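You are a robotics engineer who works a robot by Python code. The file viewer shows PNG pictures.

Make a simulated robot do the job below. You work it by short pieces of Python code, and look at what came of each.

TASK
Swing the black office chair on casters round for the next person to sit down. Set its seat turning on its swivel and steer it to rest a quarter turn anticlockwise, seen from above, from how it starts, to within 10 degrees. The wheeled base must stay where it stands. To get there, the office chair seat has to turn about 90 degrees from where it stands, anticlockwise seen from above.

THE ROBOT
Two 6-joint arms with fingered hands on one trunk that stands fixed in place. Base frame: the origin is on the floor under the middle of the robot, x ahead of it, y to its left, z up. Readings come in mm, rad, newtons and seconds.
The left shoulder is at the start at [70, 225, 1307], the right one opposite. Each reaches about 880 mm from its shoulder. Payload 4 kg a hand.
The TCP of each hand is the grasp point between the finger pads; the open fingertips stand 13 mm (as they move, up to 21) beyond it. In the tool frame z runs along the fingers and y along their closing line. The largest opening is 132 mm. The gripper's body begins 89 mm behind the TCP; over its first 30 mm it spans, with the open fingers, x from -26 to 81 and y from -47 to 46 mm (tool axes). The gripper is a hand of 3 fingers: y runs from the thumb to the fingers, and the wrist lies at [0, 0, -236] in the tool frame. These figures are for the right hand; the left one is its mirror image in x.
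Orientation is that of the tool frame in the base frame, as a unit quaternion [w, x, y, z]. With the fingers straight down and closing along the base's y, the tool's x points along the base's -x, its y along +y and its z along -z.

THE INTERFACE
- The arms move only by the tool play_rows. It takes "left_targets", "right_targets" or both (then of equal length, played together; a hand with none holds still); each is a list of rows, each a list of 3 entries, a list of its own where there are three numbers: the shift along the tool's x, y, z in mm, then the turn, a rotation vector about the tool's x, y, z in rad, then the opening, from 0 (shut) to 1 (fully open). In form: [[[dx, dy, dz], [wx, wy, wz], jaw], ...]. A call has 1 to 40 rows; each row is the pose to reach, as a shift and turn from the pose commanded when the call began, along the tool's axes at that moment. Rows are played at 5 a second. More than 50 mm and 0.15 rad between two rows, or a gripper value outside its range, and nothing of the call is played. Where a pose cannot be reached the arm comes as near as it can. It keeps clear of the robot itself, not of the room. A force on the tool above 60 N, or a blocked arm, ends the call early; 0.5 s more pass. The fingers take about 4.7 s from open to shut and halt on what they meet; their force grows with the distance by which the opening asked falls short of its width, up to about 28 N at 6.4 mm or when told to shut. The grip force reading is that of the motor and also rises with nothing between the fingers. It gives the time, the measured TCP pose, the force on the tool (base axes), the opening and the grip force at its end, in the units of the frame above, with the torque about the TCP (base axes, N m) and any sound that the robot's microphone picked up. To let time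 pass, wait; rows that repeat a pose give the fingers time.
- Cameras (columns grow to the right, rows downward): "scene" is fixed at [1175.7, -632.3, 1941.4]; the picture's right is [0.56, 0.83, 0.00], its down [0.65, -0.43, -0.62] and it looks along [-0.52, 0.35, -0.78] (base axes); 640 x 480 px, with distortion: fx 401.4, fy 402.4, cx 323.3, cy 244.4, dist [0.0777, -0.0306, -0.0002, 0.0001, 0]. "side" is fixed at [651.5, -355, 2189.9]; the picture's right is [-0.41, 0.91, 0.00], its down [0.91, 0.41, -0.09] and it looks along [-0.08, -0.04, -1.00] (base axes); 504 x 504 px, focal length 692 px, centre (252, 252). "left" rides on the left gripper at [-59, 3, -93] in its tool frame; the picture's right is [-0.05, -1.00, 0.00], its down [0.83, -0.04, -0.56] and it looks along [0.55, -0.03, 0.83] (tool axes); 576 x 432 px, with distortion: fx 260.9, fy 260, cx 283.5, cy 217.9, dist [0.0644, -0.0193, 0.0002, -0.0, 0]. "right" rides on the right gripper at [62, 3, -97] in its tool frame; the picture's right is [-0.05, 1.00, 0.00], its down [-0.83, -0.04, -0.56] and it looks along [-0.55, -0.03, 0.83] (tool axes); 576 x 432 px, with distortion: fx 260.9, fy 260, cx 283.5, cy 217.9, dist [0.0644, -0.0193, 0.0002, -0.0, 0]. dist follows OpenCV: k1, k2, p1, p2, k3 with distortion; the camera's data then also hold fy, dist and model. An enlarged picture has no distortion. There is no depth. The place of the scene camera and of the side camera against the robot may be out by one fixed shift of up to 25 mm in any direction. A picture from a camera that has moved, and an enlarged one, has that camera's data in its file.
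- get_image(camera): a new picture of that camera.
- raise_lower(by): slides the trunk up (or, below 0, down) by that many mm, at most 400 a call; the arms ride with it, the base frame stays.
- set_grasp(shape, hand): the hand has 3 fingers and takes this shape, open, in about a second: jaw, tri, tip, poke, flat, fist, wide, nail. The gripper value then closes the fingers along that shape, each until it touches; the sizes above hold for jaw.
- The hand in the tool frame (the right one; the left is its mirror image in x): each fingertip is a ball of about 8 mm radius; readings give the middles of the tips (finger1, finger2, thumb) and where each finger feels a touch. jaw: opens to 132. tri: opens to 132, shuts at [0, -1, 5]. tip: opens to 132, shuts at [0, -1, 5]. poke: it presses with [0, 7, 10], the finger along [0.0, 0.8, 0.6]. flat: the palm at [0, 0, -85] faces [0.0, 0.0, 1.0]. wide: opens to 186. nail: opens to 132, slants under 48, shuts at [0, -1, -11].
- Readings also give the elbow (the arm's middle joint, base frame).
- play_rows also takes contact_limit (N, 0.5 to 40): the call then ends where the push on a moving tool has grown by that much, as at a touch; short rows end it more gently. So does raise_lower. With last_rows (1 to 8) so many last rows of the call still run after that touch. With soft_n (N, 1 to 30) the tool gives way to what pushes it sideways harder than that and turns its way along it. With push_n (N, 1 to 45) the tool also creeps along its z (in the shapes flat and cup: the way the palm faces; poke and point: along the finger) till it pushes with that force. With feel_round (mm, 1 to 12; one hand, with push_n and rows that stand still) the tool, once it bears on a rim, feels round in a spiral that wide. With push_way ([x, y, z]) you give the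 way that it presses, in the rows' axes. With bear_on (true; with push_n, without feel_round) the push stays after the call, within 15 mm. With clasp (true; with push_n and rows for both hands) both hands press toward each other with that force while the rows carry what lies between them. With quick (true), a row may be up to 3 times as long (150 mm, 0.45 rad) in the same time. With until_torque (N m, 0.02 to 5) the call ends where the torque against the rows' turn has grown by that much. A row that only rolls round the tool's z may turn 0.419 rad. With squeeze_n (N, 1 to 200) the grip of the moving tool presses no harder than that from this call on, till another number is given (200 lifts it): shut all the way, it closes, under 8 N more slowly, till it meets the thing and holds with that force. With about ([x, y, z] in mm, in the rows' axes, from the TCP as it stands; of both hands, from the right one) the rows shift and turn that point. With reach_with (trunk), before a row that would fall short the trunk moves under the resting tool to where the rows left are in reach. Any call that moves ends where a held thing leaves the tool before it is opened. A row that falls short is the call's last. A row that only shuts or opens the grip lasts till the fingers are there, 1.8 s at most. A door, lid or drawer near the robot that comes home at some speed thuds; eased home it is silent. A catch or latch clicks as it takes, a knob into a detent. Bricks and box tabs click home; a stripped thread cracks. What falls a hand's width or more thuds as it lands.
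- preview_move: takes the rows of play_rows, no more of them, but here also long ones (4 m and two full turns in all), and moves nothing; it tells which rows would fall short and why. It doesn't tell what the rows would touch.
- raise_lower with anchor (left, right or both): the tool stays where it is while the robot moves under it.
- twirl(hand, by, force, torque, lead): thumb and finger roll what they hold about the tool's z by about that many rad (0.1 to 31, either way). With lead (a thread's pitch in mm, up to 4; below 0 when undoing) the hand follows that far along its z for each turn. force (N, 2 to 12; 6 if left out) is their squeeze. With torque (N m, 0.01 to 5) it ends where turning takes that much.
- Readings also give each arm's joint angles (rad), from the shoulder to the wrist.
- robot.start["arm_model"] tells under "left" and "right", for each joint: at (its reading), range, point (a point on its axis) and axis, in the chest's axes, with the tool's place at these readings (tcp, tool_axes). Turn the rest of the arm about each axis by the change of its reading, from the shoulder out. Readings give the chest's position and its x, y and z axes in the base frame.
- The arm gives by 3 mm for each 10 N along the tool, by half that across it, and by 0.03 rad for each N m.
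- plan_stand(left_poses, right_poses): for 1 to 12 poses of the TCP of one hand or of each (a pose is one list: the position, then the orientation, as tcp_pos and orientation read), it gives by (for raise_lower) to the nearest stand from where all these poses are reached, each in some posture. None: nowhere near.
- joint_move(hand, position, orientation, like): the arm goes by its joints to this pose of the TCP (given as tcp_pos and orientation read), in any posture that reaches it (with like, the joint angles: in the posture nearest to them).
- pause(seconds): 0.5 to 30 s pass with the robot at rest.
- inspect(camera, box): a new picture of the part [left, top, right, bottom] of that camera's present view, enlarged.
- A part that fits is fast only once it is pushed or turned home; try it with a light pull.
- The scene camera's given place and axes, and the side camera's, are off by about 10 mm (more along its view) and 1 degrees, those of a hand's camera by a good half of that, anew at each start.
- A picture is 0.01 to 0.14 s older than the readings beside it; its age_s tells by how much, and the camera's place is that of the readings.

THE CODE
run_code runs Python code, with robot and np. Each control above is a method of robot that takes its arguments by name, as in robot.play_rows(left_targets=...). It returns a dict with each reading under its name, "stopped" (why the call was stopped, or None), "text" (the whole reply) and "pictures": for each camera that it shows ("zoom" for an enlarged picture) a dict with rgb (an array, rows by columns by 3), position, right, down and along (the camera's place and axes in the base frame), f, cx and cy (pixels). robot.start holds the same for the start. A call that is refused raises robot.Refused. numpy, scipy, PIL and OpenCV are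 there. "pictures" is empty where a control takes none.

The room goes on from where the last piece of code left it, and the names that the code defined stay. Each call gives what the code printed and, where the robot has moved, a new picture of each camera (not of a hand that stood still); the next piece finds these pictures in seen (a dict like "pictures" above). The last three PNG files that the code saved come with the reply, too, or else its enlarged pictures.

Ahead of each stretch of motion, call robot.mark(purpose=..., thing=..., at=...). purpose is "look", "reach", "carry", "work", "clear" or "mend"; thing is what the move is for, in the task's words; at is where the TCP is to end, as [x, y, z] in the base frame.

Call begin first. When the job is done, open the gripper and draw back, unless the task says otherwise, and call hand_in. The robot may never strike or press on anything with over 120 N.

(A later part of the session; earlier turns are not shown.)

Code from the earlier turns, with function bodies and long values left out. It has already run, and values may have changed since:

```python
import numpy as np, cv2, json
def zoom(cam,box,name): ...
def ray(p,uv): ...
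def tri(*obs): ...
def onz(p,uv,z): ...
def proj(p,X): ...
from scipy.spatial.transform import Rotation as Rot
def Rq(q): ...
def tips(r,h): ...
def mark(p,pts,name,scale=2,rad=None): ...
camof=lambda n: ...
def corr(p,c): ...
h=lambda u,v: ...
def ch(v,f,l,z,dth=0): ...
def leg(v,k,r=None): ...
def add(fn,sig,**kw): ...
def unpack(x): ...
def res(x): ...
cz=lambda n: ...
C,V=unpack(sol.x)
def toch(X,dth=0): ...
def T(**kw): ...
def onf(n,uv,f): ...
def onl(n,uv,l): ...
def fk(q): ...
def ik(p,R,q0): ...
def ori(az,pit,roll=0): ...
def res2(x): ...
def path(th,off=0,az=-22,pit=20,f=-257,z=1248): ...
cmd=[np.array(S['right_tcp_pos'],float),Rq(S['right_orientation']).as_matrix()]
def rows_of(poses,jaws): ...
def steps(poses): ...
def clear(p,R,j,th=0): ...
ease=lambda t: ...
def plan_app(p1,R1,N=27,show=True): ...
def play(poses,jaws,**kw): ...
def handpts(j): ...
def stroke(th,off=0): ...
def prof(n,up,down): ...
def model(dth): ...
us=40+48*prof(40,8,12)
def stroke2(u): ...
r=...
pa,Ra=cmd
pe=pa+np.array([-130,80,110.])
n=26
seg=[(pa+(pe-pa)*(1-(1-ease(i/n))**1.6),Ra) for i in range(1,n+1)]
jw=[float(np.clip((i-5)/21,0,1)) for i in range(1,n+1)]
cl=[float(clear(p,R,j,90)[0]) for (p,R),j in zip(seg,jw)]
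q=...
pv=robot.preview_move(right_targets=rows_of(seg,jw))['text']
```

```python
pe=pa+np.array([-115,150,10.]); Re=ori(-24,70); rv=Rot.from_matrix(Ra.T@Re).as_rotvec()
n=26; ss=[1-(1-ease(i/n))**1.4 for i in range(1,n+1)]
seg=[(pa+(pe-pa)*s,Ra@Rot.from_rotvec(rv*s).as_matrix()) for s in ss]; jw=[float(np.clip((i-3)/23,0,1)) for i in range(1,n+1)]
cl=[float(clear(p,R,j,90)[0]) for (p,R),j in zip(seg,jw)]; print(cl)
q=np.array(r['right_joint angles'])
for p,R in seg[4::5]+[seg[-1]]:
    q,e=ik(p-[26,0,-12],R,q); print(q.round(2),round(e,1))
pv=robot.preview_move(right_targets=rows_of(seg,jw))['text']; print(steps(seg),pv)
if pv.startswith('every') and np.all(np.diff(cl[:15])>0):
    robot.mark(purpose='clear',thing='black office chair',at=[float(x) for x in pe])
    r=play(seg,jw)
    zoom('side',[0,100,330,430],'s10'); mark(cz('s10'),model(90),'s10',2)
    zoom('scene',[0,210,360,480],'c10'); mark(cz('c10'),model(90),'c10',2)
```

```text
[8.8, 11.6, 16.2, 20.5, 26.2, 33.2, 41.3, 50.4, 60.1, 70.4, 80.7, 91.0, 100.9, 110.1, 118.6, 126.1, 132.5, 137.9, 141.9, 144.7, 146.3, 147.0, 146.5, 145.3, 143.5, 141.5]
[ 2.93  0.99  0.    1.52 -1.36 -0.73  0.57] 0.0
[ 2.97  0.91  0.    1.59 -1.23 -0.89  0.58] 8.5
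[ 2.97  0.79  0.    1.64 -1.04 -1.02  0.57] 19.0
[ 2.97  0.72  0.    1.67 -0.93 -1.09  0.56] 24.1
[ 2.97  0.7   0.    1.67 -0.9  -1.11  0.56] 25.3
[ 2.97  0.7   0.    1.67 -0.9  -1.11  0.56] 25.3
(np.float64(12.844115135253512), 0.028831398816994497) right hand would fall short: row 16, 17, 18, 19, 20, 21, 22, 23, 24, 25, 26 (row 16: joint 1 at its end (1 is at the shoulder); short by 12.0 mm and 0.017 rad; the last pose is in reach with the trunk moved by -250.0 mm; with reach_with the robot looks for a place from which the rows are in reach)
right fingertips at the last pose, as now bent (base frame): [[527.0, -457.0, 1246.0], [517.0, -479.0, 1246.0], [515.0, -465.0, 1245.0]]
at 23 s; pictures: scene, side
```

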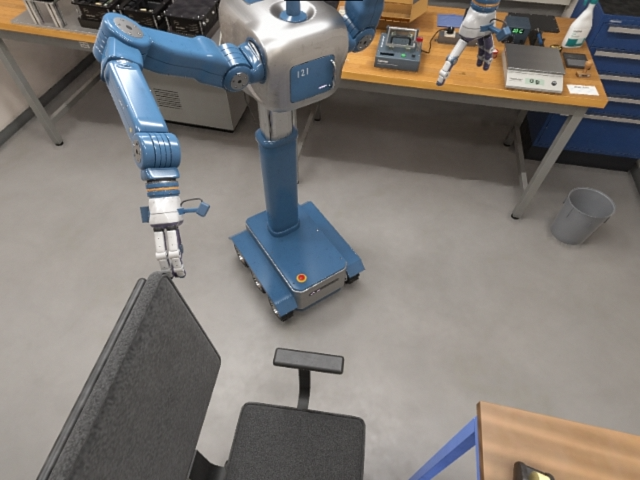

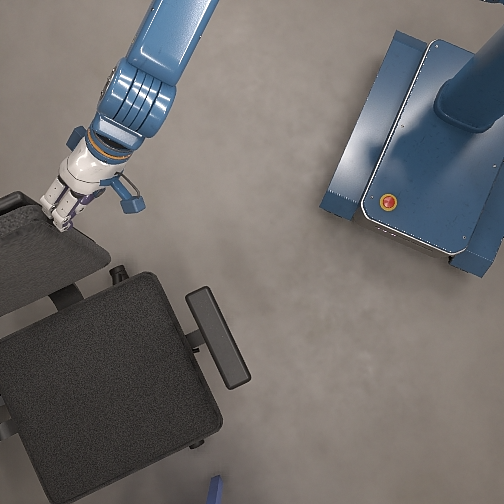

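```python
pe=pa+np.array([-95,185,-15.]); Re=ori(-24,78); rv=Rot.from_matrix(Ra.T@Re).as_rotvec()
seg=[(pa+(pe-pa)*s,Ra@Rot.from_rotvec(rv*s).as_matrix()) for s in ss]
cl=[float(clear(p,R,j,90)[0]) for (p,R),j in zip(seg,jw)]; print(cl)
q=np.array(r['right_joint angles'])
for p,R in seg[4::5]+[seg[-1]]:
    q,e=ik(p-[26,0,-12],R,q); print(q.round(2),round(e,1))
pv=robot.preview_move(right_targets=rows_of(seg,jw))['text']; print(steps(seg),pv)
if pv.startswith('every') and np.all(np.diff(cl[:15])>0):
    robot.mark(purpose='clear',thing='black office chair',at=[float(x) for x in pe])
    r=play(seg,jw)
    zoom('side',[0,174,330,504],'s10'); mark(cz('s10'),model(90),'s10',2)
    zoom('scene',[0,210,360,480],'c10'); mark(cz('c10'),model(90),'c10',2)
```

```text
[8.8, 11.8, 16.5, 21.0, 27.0, 34.6, 43.7, 54.0, 65.0, 76.6, 88.4, 100.0, 111.2, 121.8, 131.6, 140.3, 147.8, 154.1, 159.0, 162.7, 164.9, 166.0, 166.1, 165.2, 163.7, 161.9]
[ 2.9   0.97  0.    1.51 -1.31 -0.73  0.56] 0.0
[ 2.93  0.88  0.    1.6  -1.17 -0.87  0.58] 0.0
[ 2.93  0.75  0.    1.67 -0.97 -0.98  0.57] 0.0
[ 2.91  0.67  0.    1.7  -0.82 -1.04  0.56] 0.0
[ 2.91  0.64  0.    1.7  -0.78 -1.05  0.55] 0.0
[ 2.91  0.64  0.    1.7  -0.78 -1.05  0.55] 0.0
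(np.float64(14.149167431255398), 0.0383063819384252) every row is in reach
right fingertips at the last pose, as now bent (base frame): [[547.0, -422.0, 1220.0], [537.0, -444.0, 1220.0], [535.0, -430.0, 1220.0]]
time: 28.5
left_tcp_pos: [547.2, 224.9, 1376.1]
left_orientation: [-0.002, 0.0, 1.0, 0.0]
left_force: [0.4, -0.5, 1.1]
left_ft_torque: [0.01, 0.02, -0.01]
left_opening: 131.9
left_gripper_force: 0.0
left_shape: jaw
left_fingertips: [[-11.4, 74.1, 5.1], [12.0, 73.9, 4.5], [-1.0, -76.0, 4.6]]
left_joint angles: [2.826, 0.0, 0.0, 1.288, 0.0, -1.522, 1.571]
left_elbow: [200.5, 225.8, 1603.9]
right_tcp_pos: [537.7, -430.7, 1223.9]
right_orientation: [0.087, 0.835, 0.54, 0.059]
right_force: [0.5, 0.4, -0.5]
right_ft_torque: [-0.02, -0.04, 0.0]
right_opening: 132.3
right_gripper_force: 0.0
right_shape: jaw
right_fingertips: [[12.1, 74.9, 6.0], [-11.3, 74.0, 6.7], [0.8, -74.3, 3.8]]
right_joint angles: [2.913, 0.656, 0.0, 1.717, -0.801, -1.025, 0.569]
right_elbow: [157.6, -419.5, 1550.1]
right joints allow a turn about the tool's z of: [2.443, -3.491]
trunk travel left (down, up): [-840.0, 0.0]
chest position: [25.3, -0.6, 1305.4]
chest axes: [[0.9998, 0.0, -0.0192], [0.0, 1.0, 0.0001], [0.0192, -0.0001, 0.9998]]
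s10 {'position': array([ 651.5, -355. , 2189.9]), 'right': array([-0.4104,  0.9119,  0.    ]), 'down': array([ 0.9084,  0.4089, -0.0869]), 'along': array([-0.0792, -0.0357, -0.9962]), 'f': 1057.4, 'cx': 384.9, 'cy': 119.1, 'age_s': 0.073, 'rgb': (504, 504, 3)}
c10 {'position': array([1175.7, -632.3, 1941.4]), 'right': array([0.556 , 0.8312, 0.    ]), 'down': array([ 0.6492, -0.4343, -0.6244]), 'along': array([-0.519 ,  0.3472, -0.7811]), 'f': 729.4, 'cx': 570.1, 'cy': 62.1, 'age_s': 0.074, 'rgb': (480, 640, 3)}
at 29 s; pictures: scene, right, side, s10.png, c10.png
```

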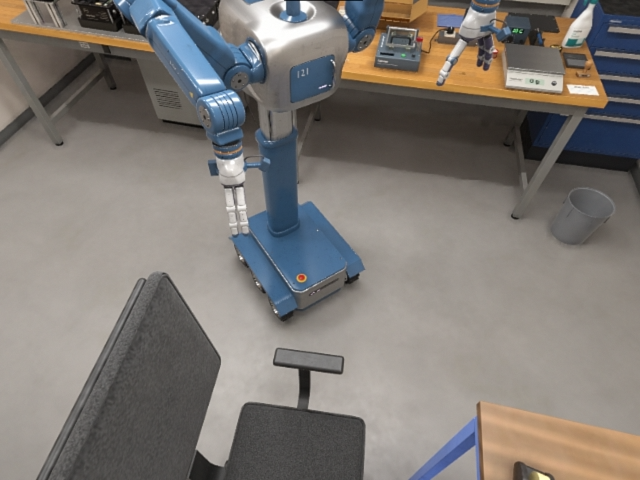

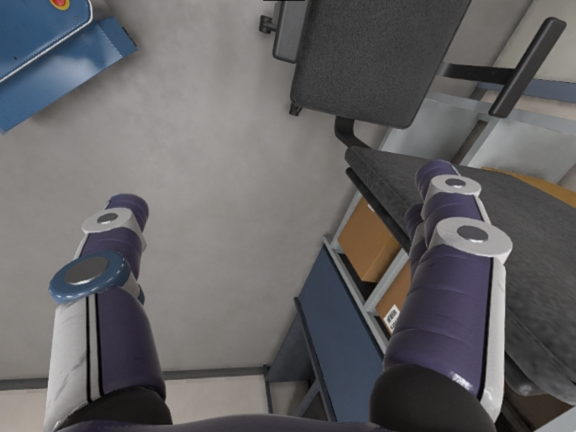

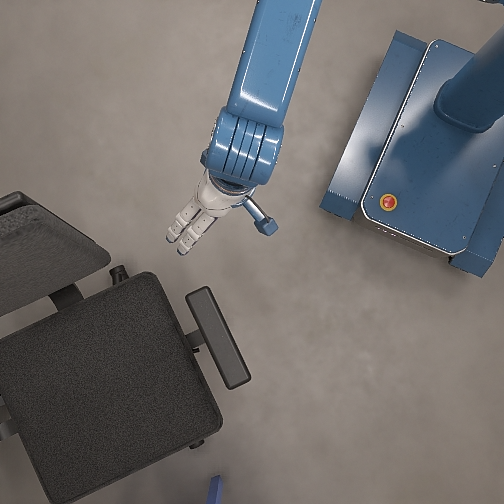

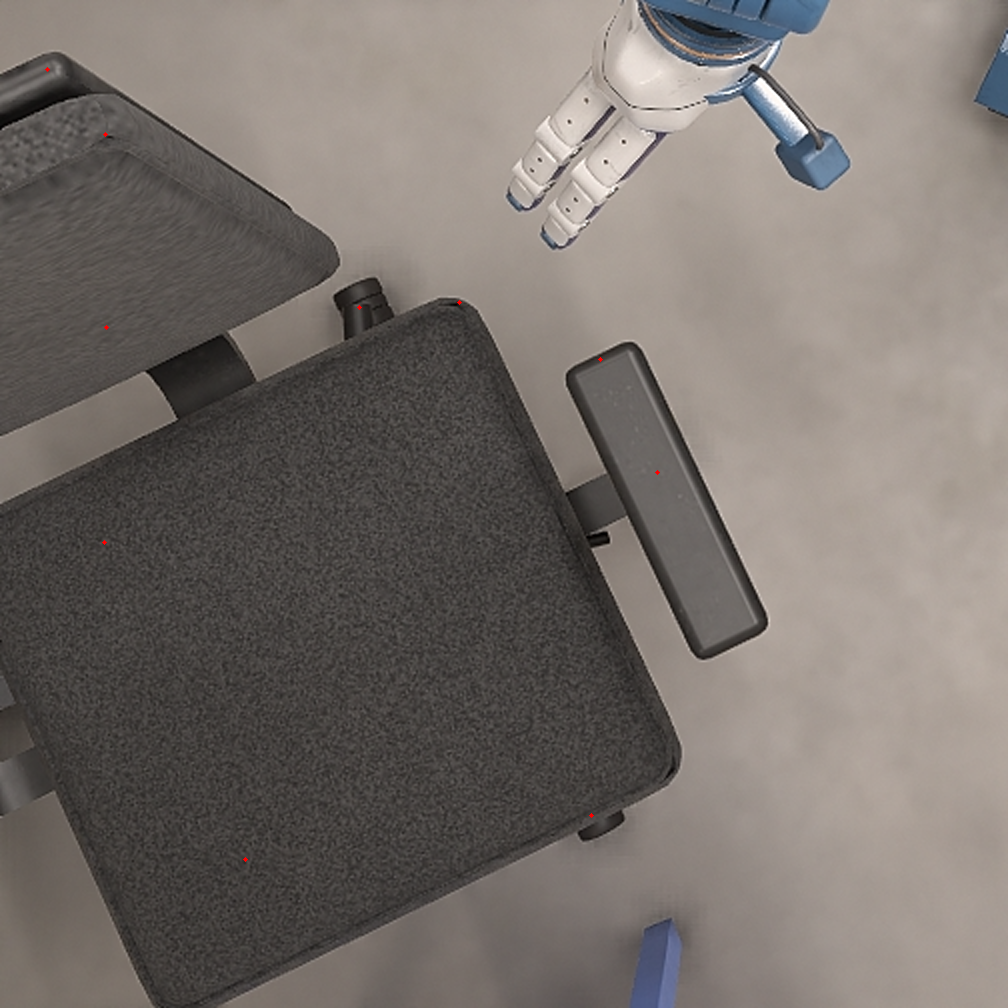

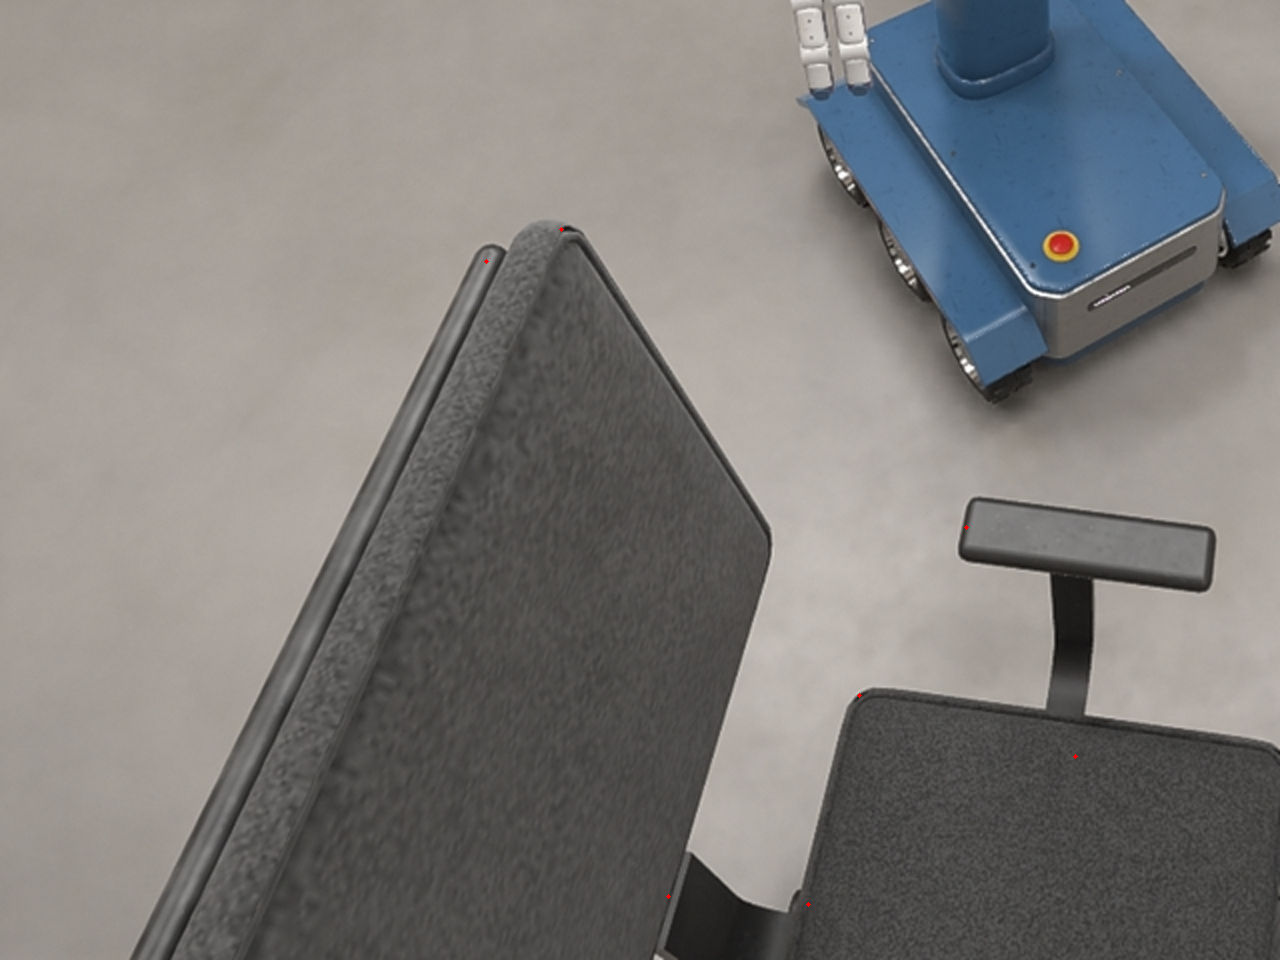

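Request:
hand_in()

```text
Handed in.
```

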